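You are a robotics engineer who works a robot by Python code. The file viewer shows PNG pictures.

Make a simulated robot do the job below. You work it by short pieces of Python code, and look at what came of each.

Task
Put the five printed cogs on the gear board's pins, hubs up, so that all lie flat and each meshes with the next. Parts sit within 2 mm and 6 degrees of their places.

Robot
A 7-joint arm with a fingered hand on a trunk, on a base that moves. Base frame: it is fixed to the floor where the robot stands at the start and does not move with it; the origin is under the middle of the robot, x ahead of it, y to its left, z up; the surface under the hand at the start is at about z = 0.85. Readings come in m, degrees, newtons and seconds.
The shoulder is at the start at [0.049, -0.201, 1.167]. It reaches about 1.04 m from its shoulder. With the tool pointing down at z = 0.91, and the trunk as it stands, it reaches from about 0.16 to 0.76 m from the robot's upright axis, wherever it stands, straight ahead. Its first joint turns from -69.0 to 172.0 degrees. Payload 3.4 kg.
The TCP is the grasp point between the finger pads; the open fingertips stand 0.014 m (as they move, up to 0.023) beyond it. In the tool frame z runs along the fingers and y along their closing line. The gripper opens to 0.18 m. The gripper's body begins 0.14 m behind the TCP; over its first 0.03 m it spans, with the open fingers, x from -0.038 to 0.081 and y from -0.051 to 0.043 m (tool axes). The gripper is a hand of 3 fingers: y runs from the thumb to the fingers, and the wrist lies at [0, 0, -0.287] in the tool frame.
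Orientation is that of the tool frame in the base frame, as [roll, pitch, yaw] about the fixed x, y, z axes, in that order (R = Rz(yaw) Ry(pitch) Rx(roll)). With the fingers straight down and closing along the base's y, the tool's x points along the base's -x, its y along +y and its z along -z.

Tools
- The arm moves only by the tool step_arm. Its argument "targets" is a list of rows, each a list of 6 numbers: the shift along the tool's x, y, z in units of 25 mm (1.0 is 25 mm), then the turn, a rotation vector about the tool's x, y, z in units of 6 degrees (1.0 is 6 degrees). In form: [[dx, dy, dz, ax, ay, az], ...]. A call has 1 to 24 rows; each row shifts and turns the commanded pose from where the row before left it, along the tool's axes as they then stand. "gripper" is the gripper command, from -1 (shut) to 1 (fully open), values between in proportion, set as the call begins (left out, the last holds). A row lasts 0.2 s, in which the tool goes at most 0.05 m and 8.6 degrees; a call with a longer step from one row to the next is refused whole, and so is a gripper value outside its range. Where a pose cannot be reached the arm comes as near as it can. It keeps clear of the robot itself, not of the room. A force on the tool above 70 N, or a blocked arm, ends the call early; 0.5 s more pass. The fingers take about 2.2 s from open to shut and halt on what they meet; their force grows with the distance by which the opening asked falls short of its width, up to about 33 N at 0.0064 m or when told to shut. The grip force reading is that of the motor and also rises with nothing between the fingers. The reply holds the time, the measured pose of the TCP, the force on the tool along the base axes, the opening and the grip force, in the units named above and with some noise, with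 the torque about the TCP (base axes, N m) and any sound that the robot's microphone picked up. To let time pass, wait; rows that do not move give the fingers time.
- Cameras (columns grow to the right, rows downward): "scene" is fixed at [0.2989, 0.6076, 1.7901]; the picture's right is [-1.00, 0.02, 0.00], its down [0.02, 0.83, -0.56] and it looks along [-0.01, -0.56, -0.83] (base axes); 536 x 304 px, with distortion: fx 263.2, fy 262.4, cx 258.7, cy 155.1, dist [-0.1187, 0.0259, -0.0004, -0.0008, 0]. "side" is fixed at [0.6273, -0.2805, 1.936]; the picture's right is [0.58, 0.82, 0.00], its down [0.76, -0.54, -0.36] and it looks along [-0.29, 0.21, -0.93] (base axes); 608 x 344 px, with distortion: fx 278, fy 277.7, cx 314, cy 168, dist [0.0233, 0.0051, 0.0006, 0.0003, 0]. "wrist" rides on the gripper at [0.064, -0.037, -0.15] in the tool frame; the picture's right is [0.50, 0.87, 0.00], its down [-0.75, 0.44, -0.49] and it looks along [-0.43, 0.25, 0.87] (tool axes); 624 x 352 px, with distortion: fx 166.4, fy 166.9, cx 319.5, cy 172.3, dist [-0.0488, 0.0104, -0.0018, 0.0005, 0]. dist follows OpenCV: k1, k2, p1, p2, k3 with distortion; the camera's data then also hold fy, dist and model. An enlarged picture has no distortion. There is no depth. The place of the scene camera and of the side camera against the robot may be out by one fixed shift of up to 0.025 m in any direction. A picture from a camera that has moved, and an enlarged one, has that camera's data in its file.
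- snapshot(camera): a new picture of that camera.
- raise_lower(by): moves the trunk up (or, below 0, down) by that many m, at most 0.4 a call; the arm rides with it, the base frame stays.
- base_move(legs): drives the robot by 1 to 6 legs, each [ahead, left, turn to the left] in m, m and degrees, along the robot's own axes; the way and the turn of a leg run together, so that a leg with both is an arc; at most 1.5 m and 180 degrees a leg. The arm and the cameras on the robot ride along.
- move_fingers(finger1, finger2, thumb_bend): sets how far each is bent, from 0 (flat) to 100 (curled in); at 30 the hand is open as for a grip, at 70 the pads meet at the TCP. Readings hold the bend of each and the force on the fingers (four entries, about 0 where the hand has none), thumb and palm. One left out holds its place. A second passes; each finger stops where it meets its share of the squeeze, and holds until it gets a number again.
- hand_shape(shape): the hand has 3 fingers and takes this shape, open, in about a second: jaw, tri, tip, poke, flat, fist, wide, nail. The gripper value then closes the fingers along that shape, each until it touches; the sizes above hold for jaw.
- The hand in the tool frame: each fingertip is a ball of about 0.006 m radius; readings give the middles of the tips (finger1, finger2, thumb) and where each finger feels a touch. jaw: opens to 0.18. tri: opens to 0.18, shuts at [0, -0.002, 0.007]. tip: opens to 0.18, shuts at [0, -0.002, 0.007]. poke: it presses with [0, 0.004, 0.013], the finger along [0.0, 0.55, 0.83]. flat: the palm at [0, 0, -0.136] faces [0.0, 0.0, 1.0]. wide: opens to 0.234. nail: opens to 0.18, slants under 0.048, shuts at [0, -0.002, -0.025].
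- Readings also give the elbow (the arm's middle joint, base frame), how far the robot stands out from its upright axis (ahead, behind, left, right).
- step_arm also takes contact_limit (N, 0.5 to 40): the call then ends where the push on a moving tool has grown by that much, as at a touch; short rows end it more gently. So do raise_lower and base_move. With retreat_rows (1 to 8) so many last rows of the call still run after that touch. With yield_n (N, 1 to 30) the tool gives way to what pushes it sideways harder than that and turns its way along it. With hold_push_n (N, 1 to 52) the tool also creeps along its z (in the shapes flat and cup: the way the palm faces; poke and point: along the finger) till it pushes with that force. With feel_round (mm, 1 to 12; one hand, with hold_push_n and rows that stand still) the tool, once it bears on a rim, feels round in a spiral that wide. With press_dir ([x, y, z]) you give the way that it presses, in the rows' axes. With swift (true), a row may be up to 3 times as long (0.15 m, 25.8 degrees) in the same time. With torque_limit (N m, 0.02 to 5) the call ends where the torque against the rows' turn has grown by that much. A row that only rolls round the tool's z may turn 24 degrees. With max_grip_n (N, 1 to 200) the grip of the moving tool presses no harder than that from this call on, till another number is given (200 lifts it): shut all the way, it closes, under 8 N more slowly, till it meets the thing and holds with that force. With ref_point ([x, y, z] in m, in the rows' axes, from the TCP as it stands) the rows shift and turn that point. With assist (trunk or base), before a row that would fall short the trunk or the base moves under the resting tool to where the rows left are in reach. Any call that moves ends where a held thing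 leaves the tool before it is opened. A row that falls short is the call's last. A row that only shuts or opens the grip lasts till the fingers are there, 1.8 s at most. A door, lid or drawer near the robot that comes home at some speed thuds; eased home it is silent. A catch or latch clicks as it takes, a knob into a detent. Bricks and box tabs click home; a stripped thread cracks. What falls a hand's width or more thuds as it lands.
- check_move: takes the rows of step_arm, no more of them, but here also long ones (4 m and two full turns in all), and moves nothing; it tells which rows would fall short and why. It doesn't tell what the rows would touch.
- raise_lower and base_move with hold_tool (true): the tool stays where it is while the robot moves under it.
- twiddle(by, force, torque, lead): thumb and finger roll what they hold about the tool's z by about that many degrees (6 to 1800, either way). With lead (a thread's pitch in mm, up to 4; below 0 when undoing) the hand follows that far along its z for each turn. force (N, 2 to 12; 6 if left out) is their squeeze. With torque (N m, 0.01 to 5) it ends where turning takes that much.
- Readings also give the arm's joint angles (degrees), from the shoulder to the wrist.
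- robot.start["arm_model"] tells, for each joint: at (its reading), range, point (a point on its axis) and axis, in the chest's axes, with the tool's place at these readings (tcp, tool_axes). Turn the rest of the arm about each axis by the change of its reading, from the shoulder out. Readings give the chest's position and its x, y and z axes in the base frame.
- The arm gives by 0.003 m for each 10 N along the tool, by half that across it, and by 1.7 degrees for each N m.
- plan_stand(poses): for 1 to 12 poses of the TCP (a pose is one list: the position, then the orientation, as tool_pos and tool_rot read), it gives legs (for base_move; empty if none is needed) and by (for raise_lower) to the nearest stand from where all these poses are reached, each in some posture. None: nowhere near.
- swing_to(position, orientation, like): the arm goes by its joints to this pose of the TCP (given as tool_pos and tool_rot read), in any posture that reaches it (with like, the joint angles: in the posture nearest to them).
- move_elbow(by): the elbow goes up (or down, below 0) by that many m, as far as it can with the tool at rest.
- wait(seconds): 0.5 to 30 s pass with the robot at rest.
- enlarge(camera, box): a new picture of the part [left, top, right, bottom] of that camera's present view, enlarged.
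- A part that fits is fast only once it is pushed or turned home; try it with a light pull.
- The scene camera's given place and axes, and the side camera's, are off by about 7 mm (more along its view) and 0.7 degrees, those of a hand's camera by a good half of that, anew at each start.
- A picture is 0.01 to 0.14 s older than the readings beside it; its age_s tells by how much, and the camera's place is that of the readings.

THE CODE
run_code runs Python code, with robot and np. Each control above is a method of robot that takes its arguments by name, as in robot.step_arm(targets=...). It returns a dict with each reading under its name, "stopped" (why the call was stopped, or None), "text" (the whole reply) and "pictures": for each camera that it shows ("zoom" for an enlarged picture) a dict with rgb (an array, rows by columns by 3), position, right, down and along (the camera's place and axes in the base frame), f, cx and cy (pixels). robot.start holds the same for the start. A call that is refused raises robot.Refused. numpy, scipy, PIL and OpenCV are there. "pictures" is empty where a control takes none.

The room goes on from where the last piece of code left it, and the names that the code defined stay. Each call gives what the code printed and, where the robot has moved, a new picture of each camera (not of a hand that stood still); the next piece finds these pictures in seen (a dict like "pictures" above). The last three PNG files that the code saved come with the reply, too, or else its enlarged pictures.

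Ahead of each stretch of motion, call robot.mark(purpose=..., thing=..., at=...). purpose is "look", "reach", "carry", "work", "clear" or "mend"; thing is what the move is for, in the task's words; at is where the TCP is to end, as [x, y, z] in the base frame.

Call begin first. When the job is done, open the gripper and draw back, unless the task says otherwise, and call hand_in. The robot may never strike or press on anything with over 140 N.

Request:
begin()

```text
The code runs in /workdir/runs/start0.
time_s: 0.0
tool_pos: [0.3772, -0.2345, 1.0922]
tool_rot: [179.9, -0.2, -179.9]
wrist_force: [-0.2, -0.2, 0.2]
torque: [-0.01, 0.01, 0.0]
opening: 0.1799
grasp_force: 0.0
shape: jaw
bend: [30.0, 30.0, 30.0]
finger forces: [0.0, 0.1, 0.1, 0.0, 0.0, 0.0]
fingertips: [[0.0824, 0.0477, 0.0069], [-0.0828, 0.0476, 0.007], [-0.0007, -0.0968, 0.0066]]
joint angles: [-0.4, 136.4, 18.6, 119.3, -45.0, 75.8, 123.8]
elbow: [0.1076, -0.4581, 1.4486]
trunk travel left (down, up): [-0.275, 0.267]
robot x, y, heading: [-0.0005, -0.0002, -0.0]
stands out: [0.47, 0.256, 0.237, 0.551]
chest position: [0.0315, -0.0044, 1.1685]
chest axes: [[0.9952, 0.0004, -0.0979], [0.0, 1.0, 0.0046], [0.0979, -0.0045, 0.9952]]
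at 0 s; pictures: scene, wrist, side
```

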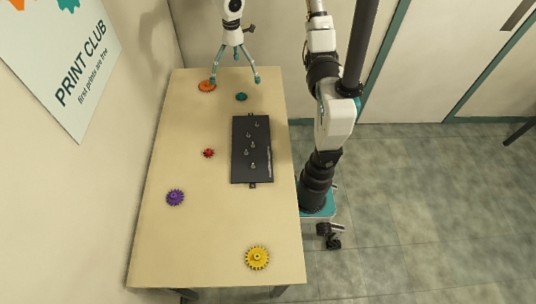

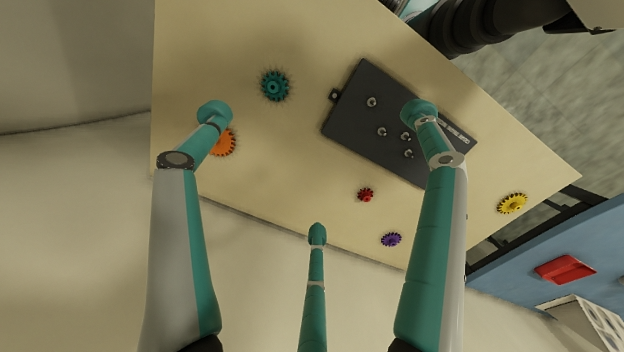

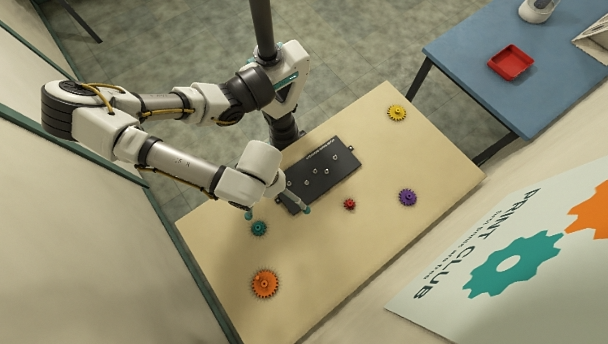

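```python
import numpy as np, cv2
from PIL import Image
print(robot.start.keys())
for k,v in robot.start['pictures'].items():
    print(k,{a:b for a,b in v.items() if a!='rgb'})
print(robot.start['arm_model'])
r=robot.enlarge(camera='scene',box=[215,105,295,195])
print(r['text'])
z=r['pictures']['zoom'];print({a:b for a,b in z.items() if a!='rgb'},z['rgb'].shape)
Z={'scene_board':z}
r=robot.enlarge(camera='side',box=[270,130,370,220])
Z['side_board']=r['pictures']['zoom']
r=robot.enlarge(camera='wrist',box=[315,50,485,200])
Z['wrist_board']=r['pictures']['zoom']
```

```text
dict_keys(['stopped', 'text', 'time_s', 'tool_pos', 'tool_rot', 'wrist_force', 'torque', 'opening', 'grasp_force', 'shape', 'bend', 'finger forces', 'fingertips', 'joint angles', 'elbow', 'trunk travel left (down, up)', 'robot x, y, heading', 'stands out', 'chest position', 'chest axes', 'pictures', 'arm_model'])
scene {'position': array([0.2989, 0.6076, 1.7901]), 'right': array([-0.9997,  0.0238,  0.    ]), 'down': array([ 0.0197,  0.8279, -0.5605]), 'along': array([-0.0133, -0.5604, -0.8281]), 'f': 263.2, 'cx': 258.7, 'cy': 155.1, 'fy': 262.4, 'dist': array([-0.1187,  0.0259, -0.0004, -0.0008,  0.    ]), 'model': 'radial', 'age_s': 0.05}
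wrist {'position': array([ 0.3146, -0.2704,  1.2434]), 'right': array([-0.5   ,  0.8661,  0.0015]), 'down': array([0.7543, 0.4346, 0.492 ]), 'along': array([ 0.4255,  0.2472, -0.8706]), 'f': 166.4, 'cx': 319.5, 'cy': 172.3, 'fy': 166.9, 'dist': array([-0.0488,  0.0104, -0.0018,  0.0005,  0.    ]), 'model': 'radial', 'age_s': 0.033}
side {'position': array([ 0.6273, -0.2805,  1.936 ]), 'right': array([0.5793, 0.8151, 0.    ]), 'down': array([ 0.7611, -0.5409, -0.358 ]), 'along': array([-0.2918,  0.2074, -0.9337]), 'f': 278.0, 'cx': 314.0, 'cy': 168.0, 'fy': 277.7, 'dist': array([0.0233, 0.0051, 0.0006, 0.0003, 0.    ]), 'model': 'radial', 'age_s': 0.048}
{'at': [-0.38, 136.4, 18.59, 119.27, -44.97, 75.8, 123.82], 'range': [[-66.0, 170.0], [-23.0, 147.0], [-147.0, 147.0], [2.0, 144.0], [-164.0, 164.0], [-115.0, 115.0], [-172.0, 172.0]], 'point': [[0.0173, -0.1207, 0.001], [0.0173, -0.1956, 0.0013], [0.0176, -0.2749, 0.0853], [0.0489, -0.4523, 0.2881], [0.1578, -0.4068, 0.2927], [0.3207, -0.2218, 0.2479], [0.3261, -0.2223, 0.1932]], 'axis': [[-0.0004, -1.0, 0.0045], [-1.0, 0.0005, 0.0045], [0.0029, -0.6863, 0.7273], [-0.3156, 0.6895, 0.6519], [0.8263, 0.5375, -0.1684], [-0.553, 0.8309, -0.0614], [0.099, -0.0077, -0.9951]], 'slides': [False, False, False, False, False, False, False], 'tcp': [0.3491, -0.224, -0.0379], 'tool_axes': [[-0.9951, 0.0003, -0.099], [0.001, 1.0, -0.0076], [0.099, -0.0077, -0.9951]]}
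3.37 times; it has an f, cx and cy of its own
{'position': array([0.2989, 0.6076, 1.7901]), 'right': array([-0.9997,  0.0238,  0.    ]), 'down': array([ 0.0197,  0.8279, -0.5605]), 'along': array([-0.0133, -0.5604, -0.8281]), 'f': 887.7, 'cx': 280.4, 'cy': 170.4, 'age_s': 0.05} (306, 536, 3)
at 0 s; pictures: 002_zoom.png, 003_zoom.png, 004_zoom.png
```

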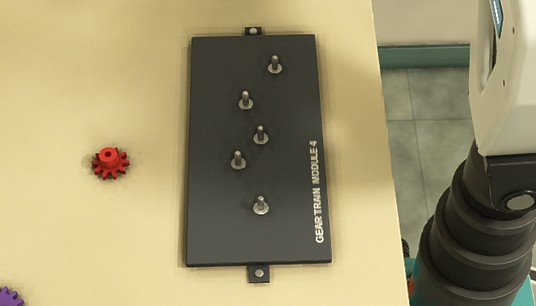

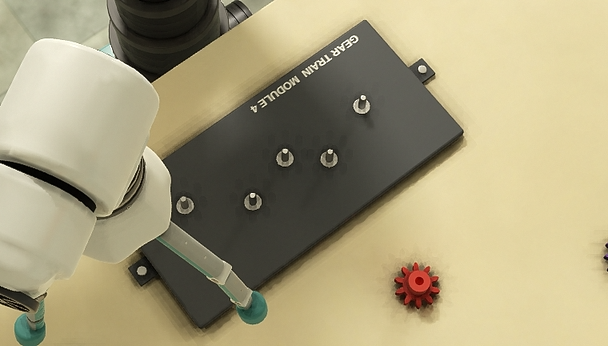

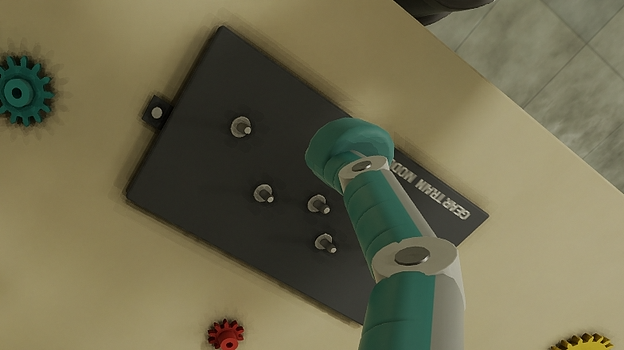

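```python
def zoom(cam,c,w=None):
    W,H={'scene':(536,304),'side':(608,344),'wrist':(624,352)}[cam]
    if w is None: w=W/6
    h=w*H/W
    l=min(max(c[0]-w/2,0),W-w); t=min(max(c[1]-h/2,0),H-h)
    r=robot.enlarge(camera=cam,box=[int(round(l)),int(round(t)),int(round(l+w)),int(round(t+h))])
    return r['pictures']['zoom']
px={'side':{'or':(265,284),'te':(259,228),'re':(350,204),'pu':(407,197),'ye':(397,113),'bd':(316,175)},
 'scene':{'or':(207,86),'te':(241,97),'re':(208,153),'pu':(175,197),'ye':(257,258),'bd':(251,146)}}
for cam in px:
    for k,c in px[cam].items():
        Z[cam+'_'+k]=zoom(cam,c)
def crop(z,c,h,s=3):
    im=Image.fromarray(z['rgb'])
    return im.crop((int(c[0]-h),int(c[1]-h),int(c[0]+h),int(c[1]+h))).resize((2*h*s,2*h*s),Image.BICUBIC)
for cam in px:
    M=Image.new('RGB',(1800,1200))
    for i,k in enumerate(px[cam]):
        z=Z[cam+'_'+k]; H,W=z['rgb'].shape[:2]
        print(cam,k,z['f'],z['cx'],z['cy'],W,H)
        M.paste(crop(z,(W//2,H//2),150,2),((i%3)*600,(i//3)*600))
    M.save(cam+'_m.png')
```

```text
side or 1665.7 595.7 -518.2 608 346
side te 1658.2 630.7 -184.5 608 346
side re 1655.9 90.1 -41.5 608 346
side pu 1655.9 -246.8 0.4 608 346
side ye 1655.9 -187.8 499.7 608 346
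side bd 1655.9 292.1 131.0 608 346
scene or 1518.0 574.8 561.6 536 306
scene te 1542.0 373.7 499.0 536 306
scene re 1540.4 569.2 165.5 536 306
scene pu 1491.7 755.8 -92.2 536 306
scene ye 1502.4 277.6 -450.7 536 306
scene bd 1560.1 313.9 207.7 536 306
at 0 s; pictures: side_m.png, scene_m.png
```

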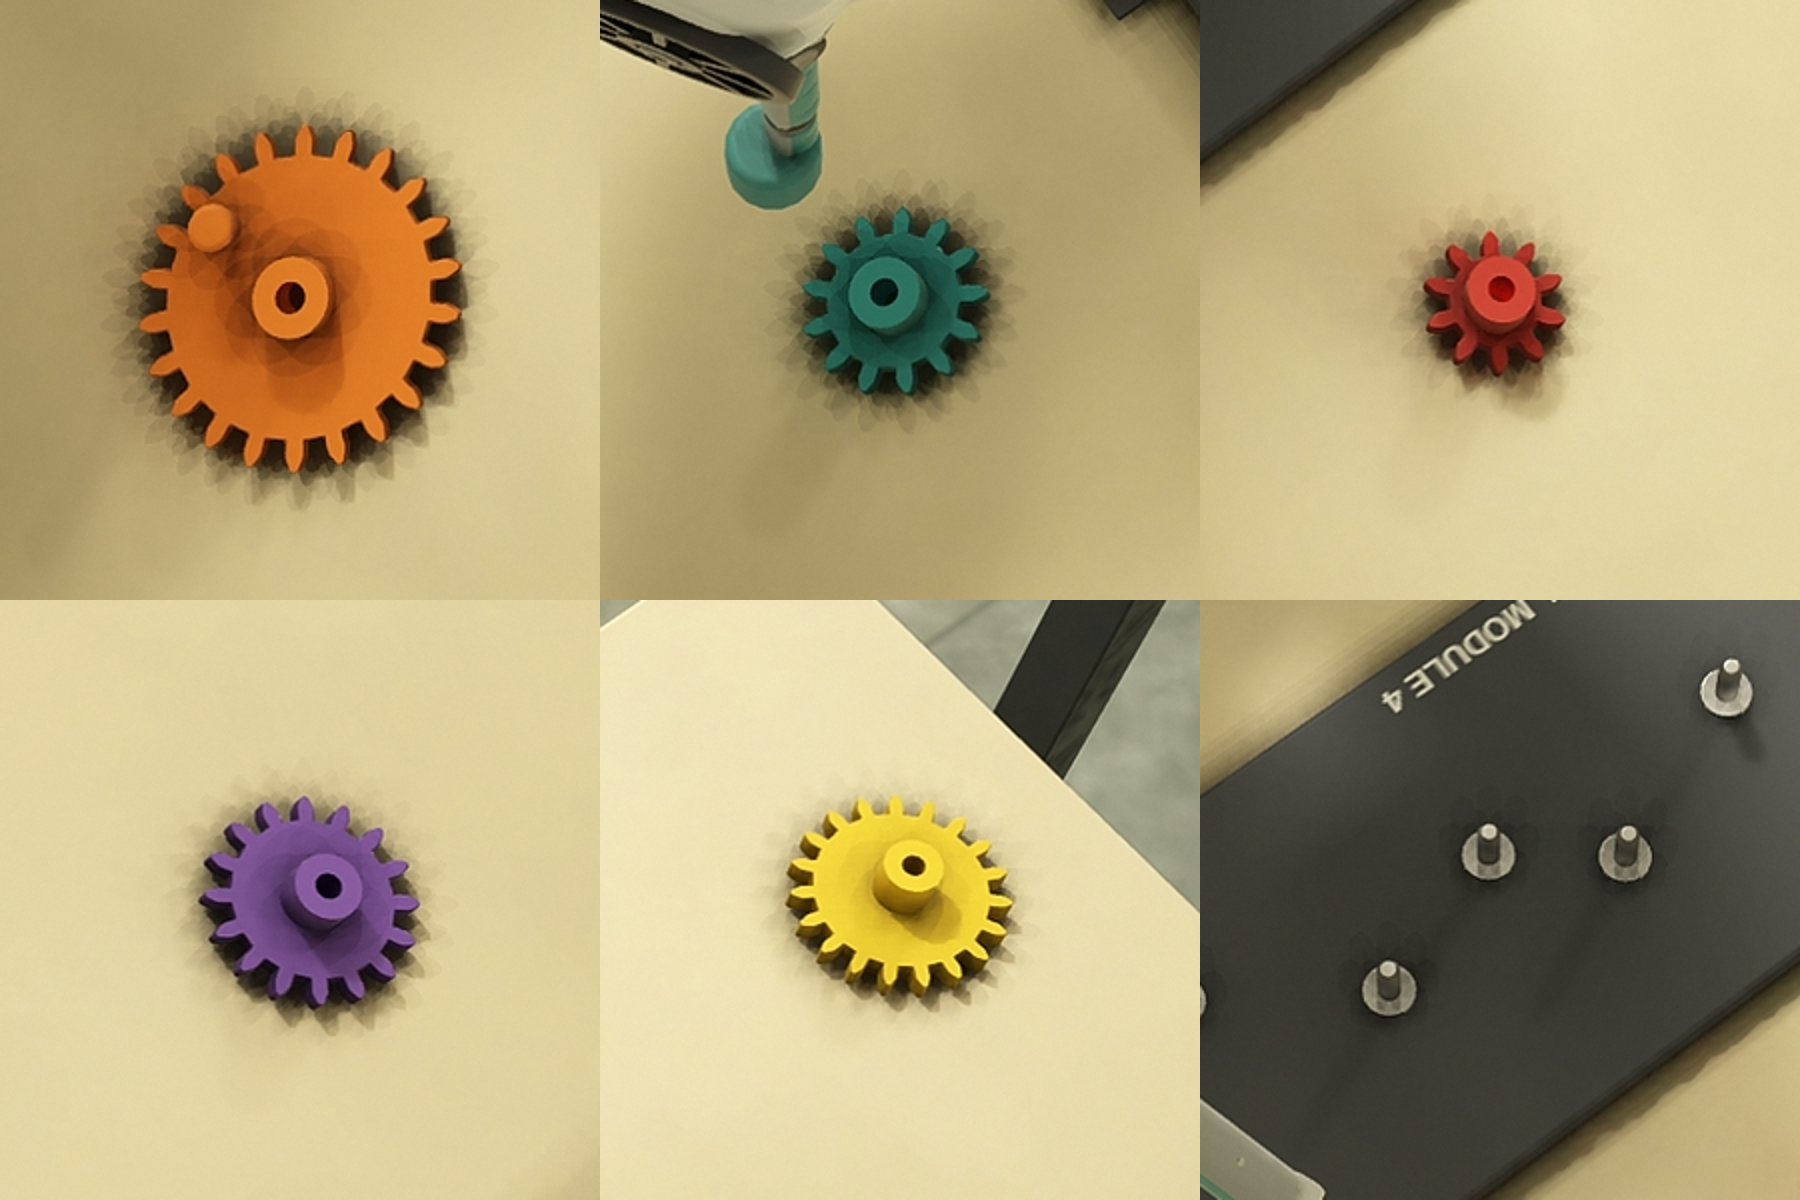

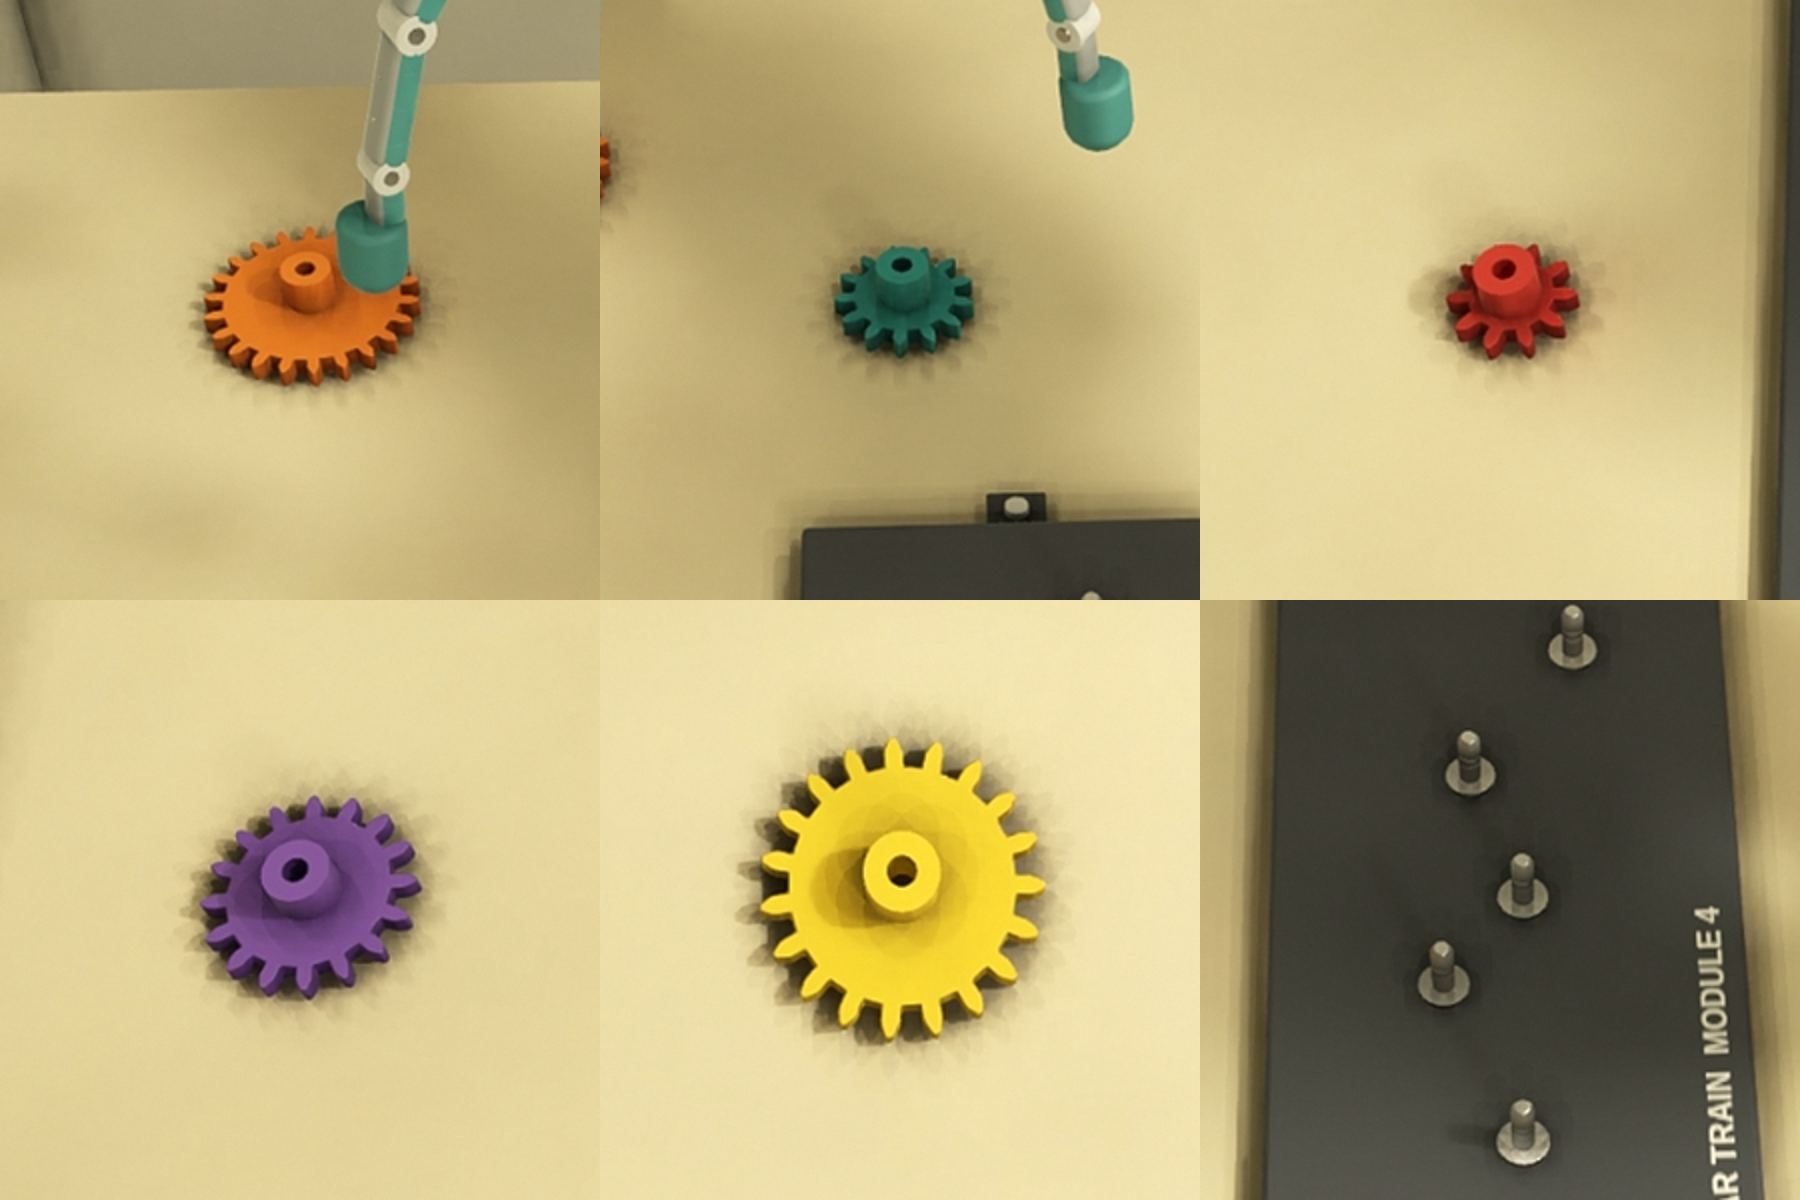

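```python
Z['side_p']=zoom('side',(311,174))
Z['scene_p1']=zoom('scene',(251,135))
Z['scene_p2']=zoom('scene',(251,155))
Z['wrist_p']=zoom('wrist',(392,128),130)
def save(z,name,s=2,box=None):
    im=Image.fromarray(z['rgb'])
    if box: im=im.crop(box)
    im.resize((im.width*s,im.height*s),Image.BICUBIC).save(name)
save(Z['side_p'],'a.png',3); save(Z['scene_p1'],'b.png',3);save(Z['wrist_p'],'c.png',3)
```

```text
at 0 s; pictures: a.png, b.png, c.png
```

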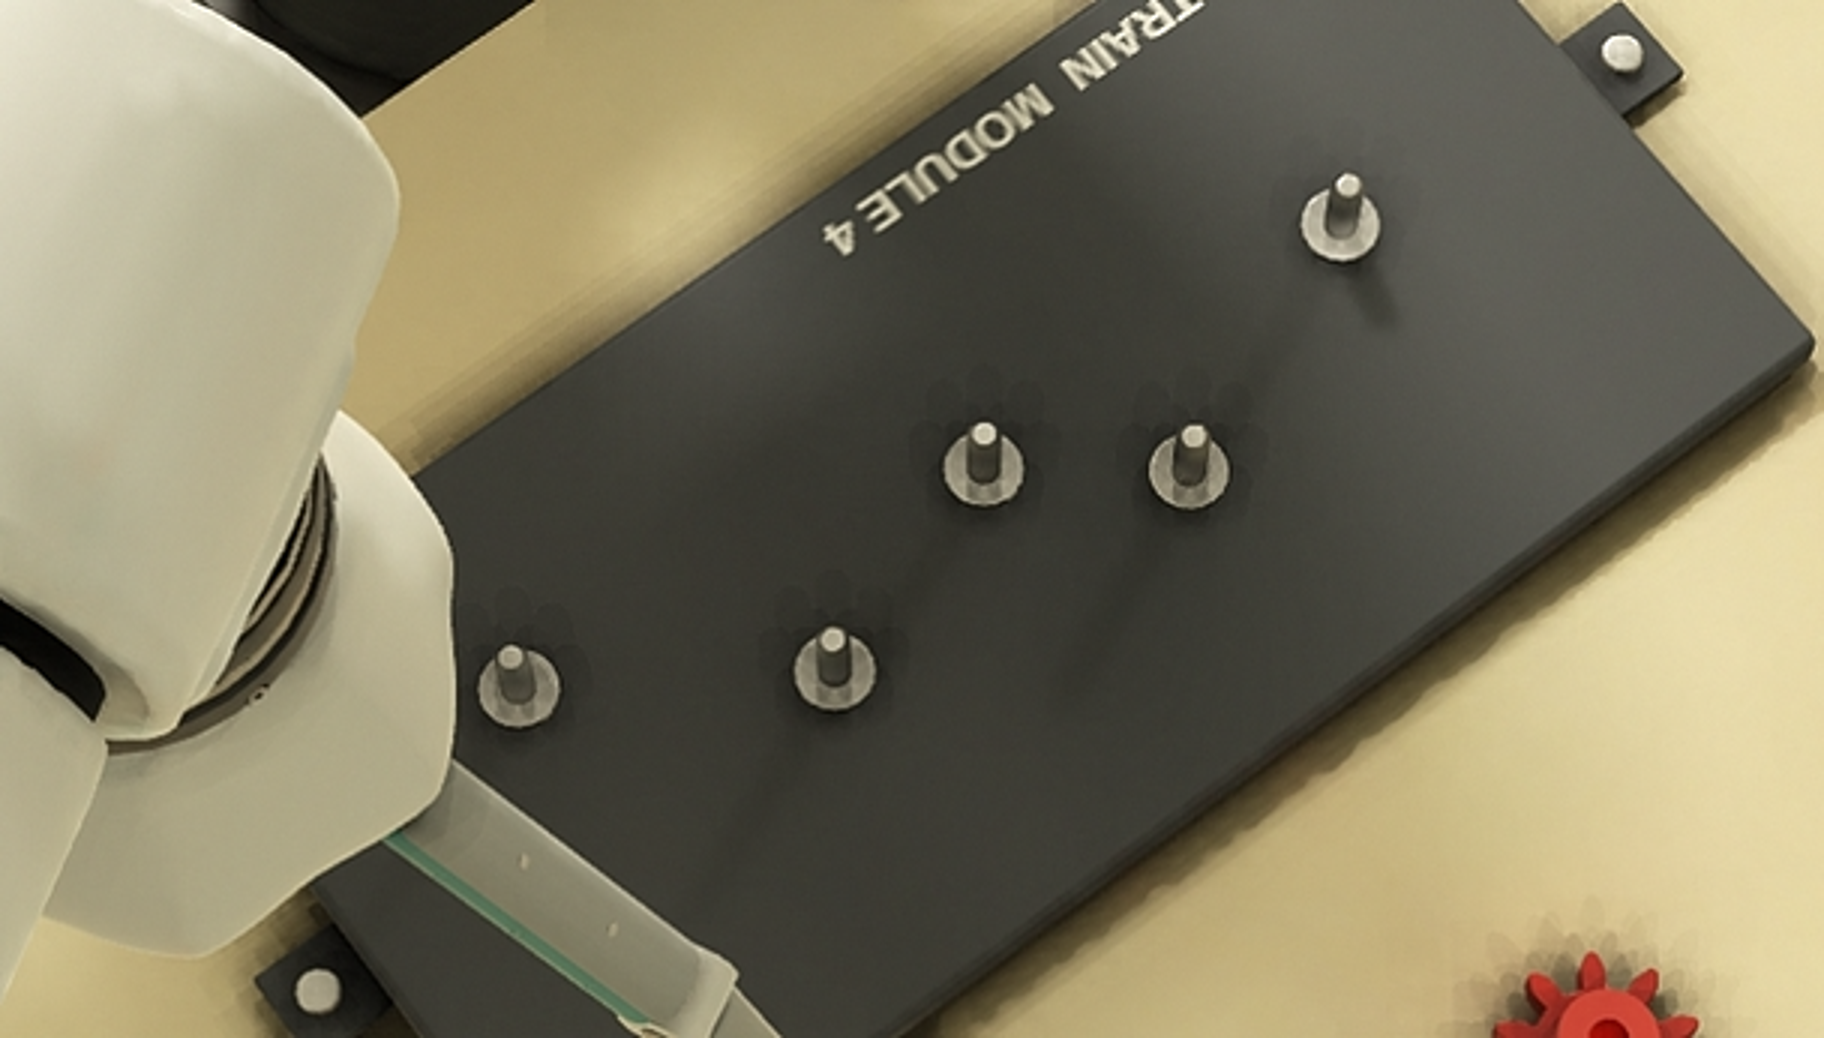

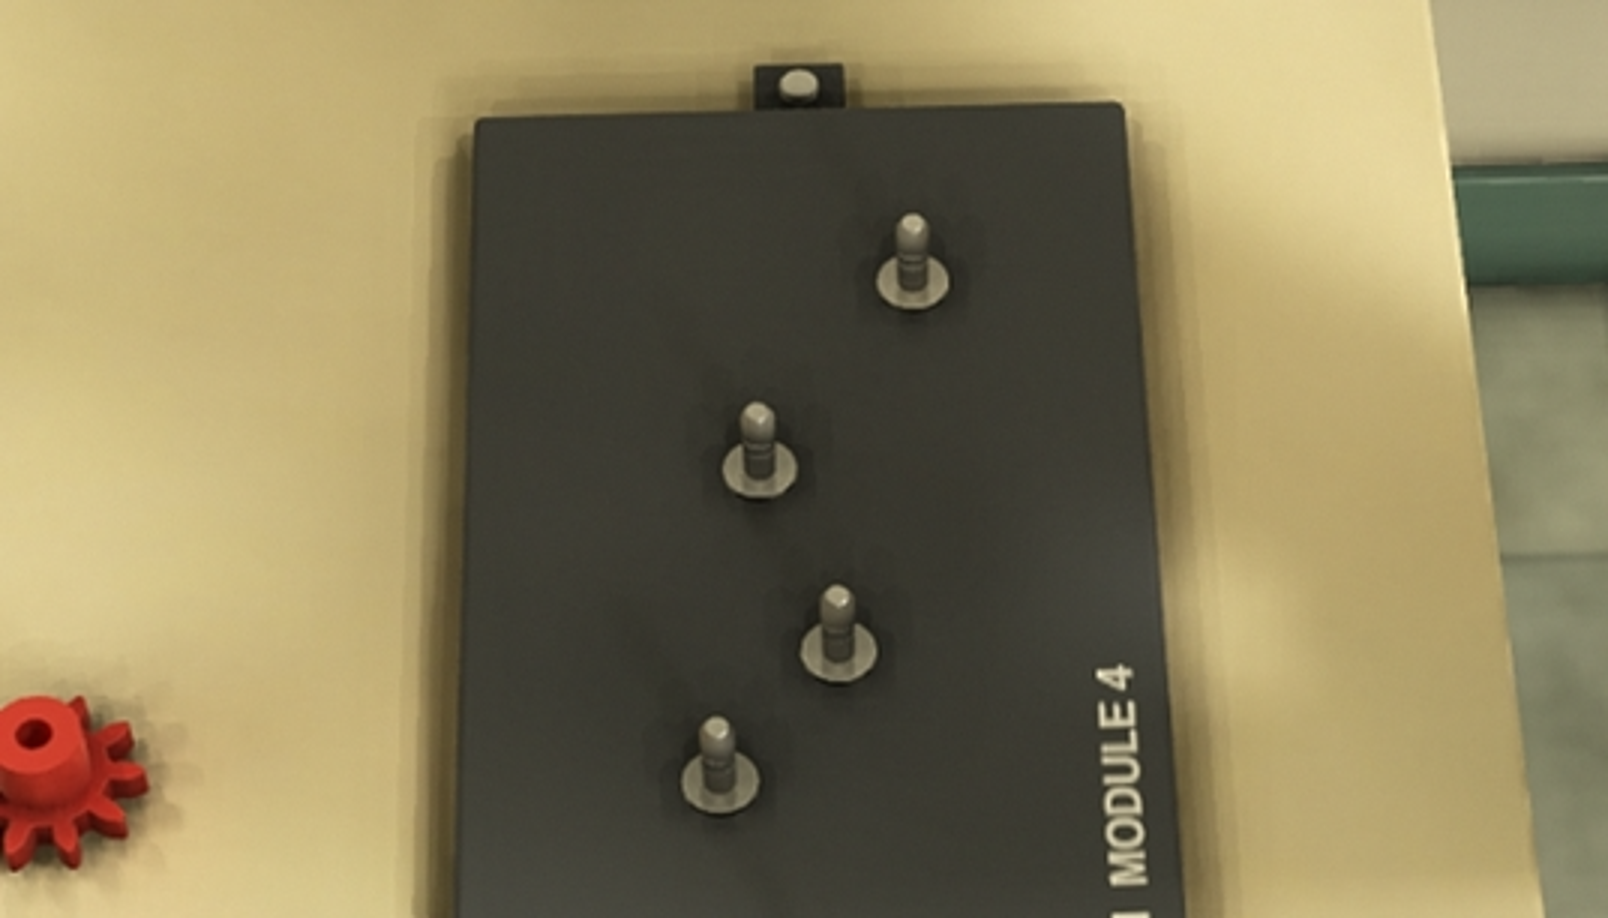

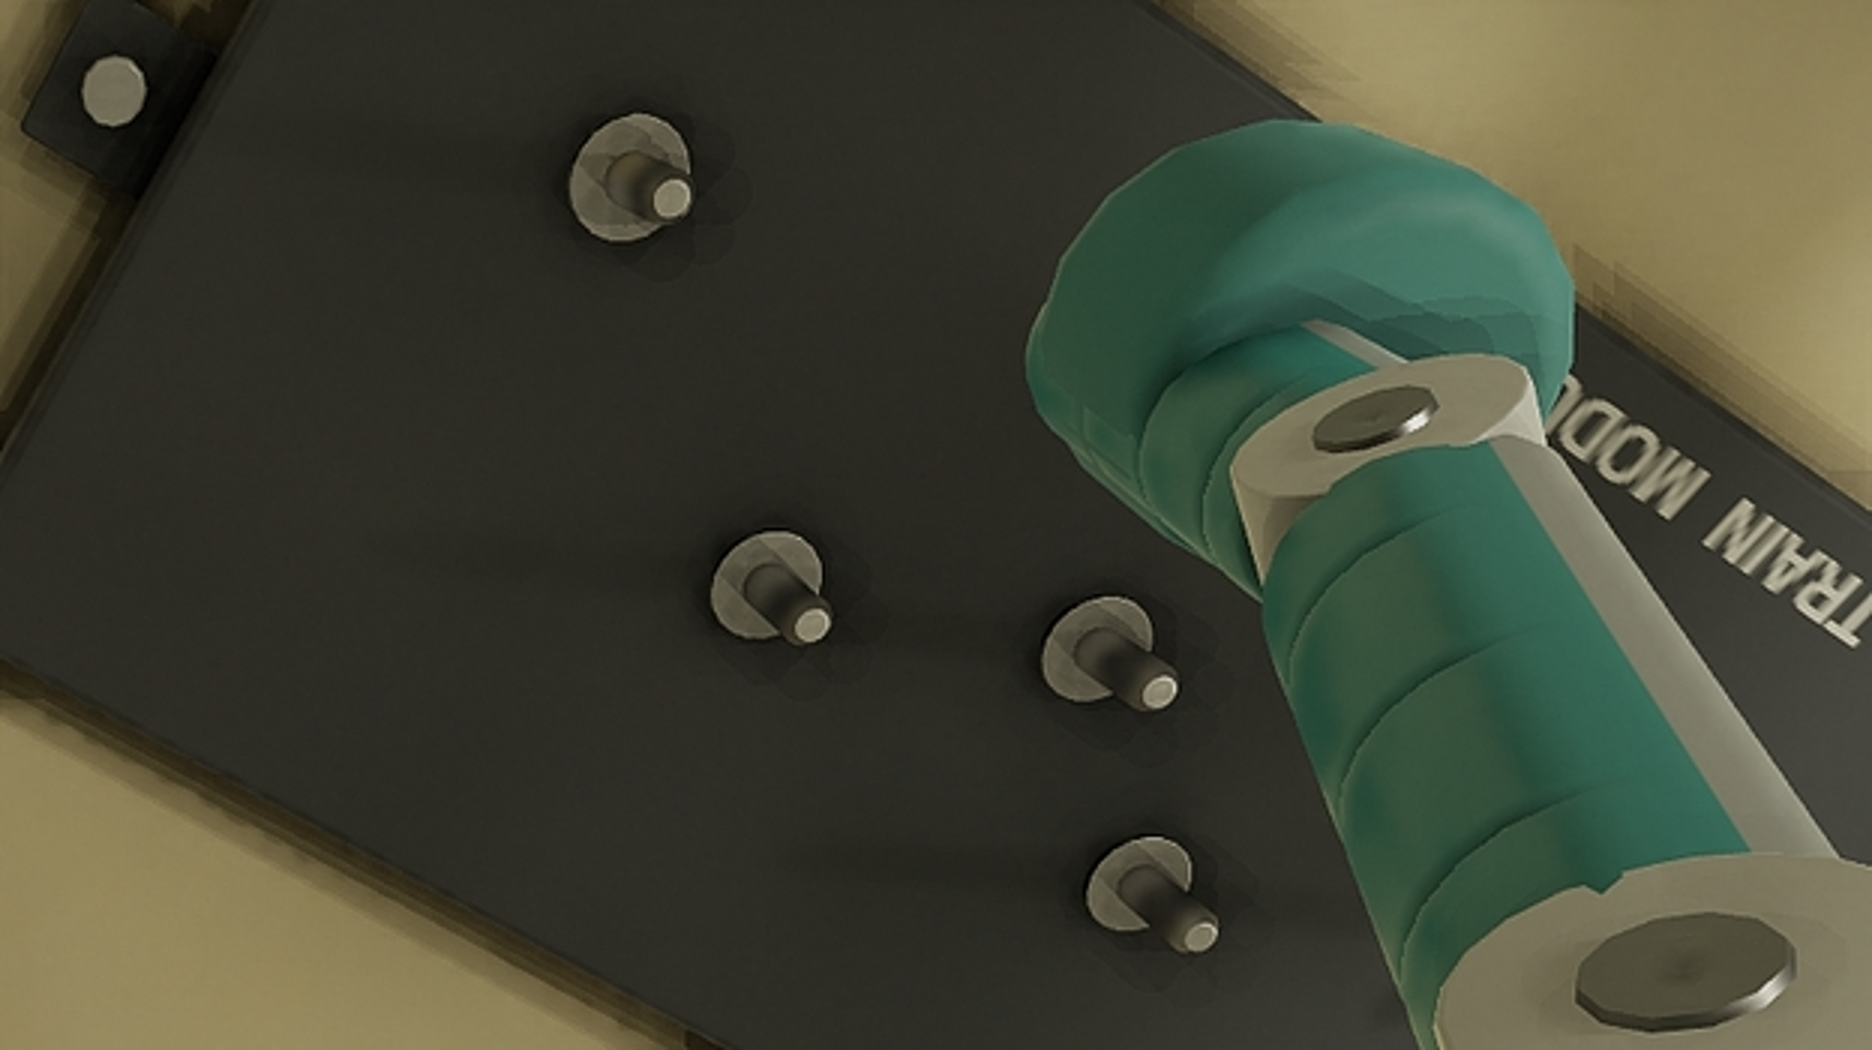

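```python
px['wrist']={'or':(222,143),'te':(275,86),'re':(366,195),'pu':(391,239),'ye':(513,203),'bd':(317,238)}
for k,c in px['wrist'].items(): Z['wrist_'+k]=zoom('wrist',c)
M=Image.new('RGB',(1800,1200))
for i,k in enumerate(px['wrist']):
    z=Z['wrist_'+k]; H,W=z['rgb'].shape[:2]
    print(k,z['f'],z['cx'],z['cy'],W,H)
    M.paste(crop(z,(W//2,H//2),150,2),((i%3)*600,(i//3)*600))
M.save('wrist_m.png')
save(Z['scene_p2'],'b.png',3)
Z['scene_hand']=zoom('scene',(236,55),130)
save(Z['scene_hand'],'c.png',3)
```

```text
or 945.6 883.6 345.9 624 350
te 950.8 575.6 677.7 624 350
re 978.5 32.5 38.0 624 350
pu 944.0 -107.7 -214.4 624 350
ye 909.8 -797.9 -5.3 624 350
bd 971.7 327.3 -214.5 624 350
at 0 s; pictures: wrist_m.png, b.png, c.png
```

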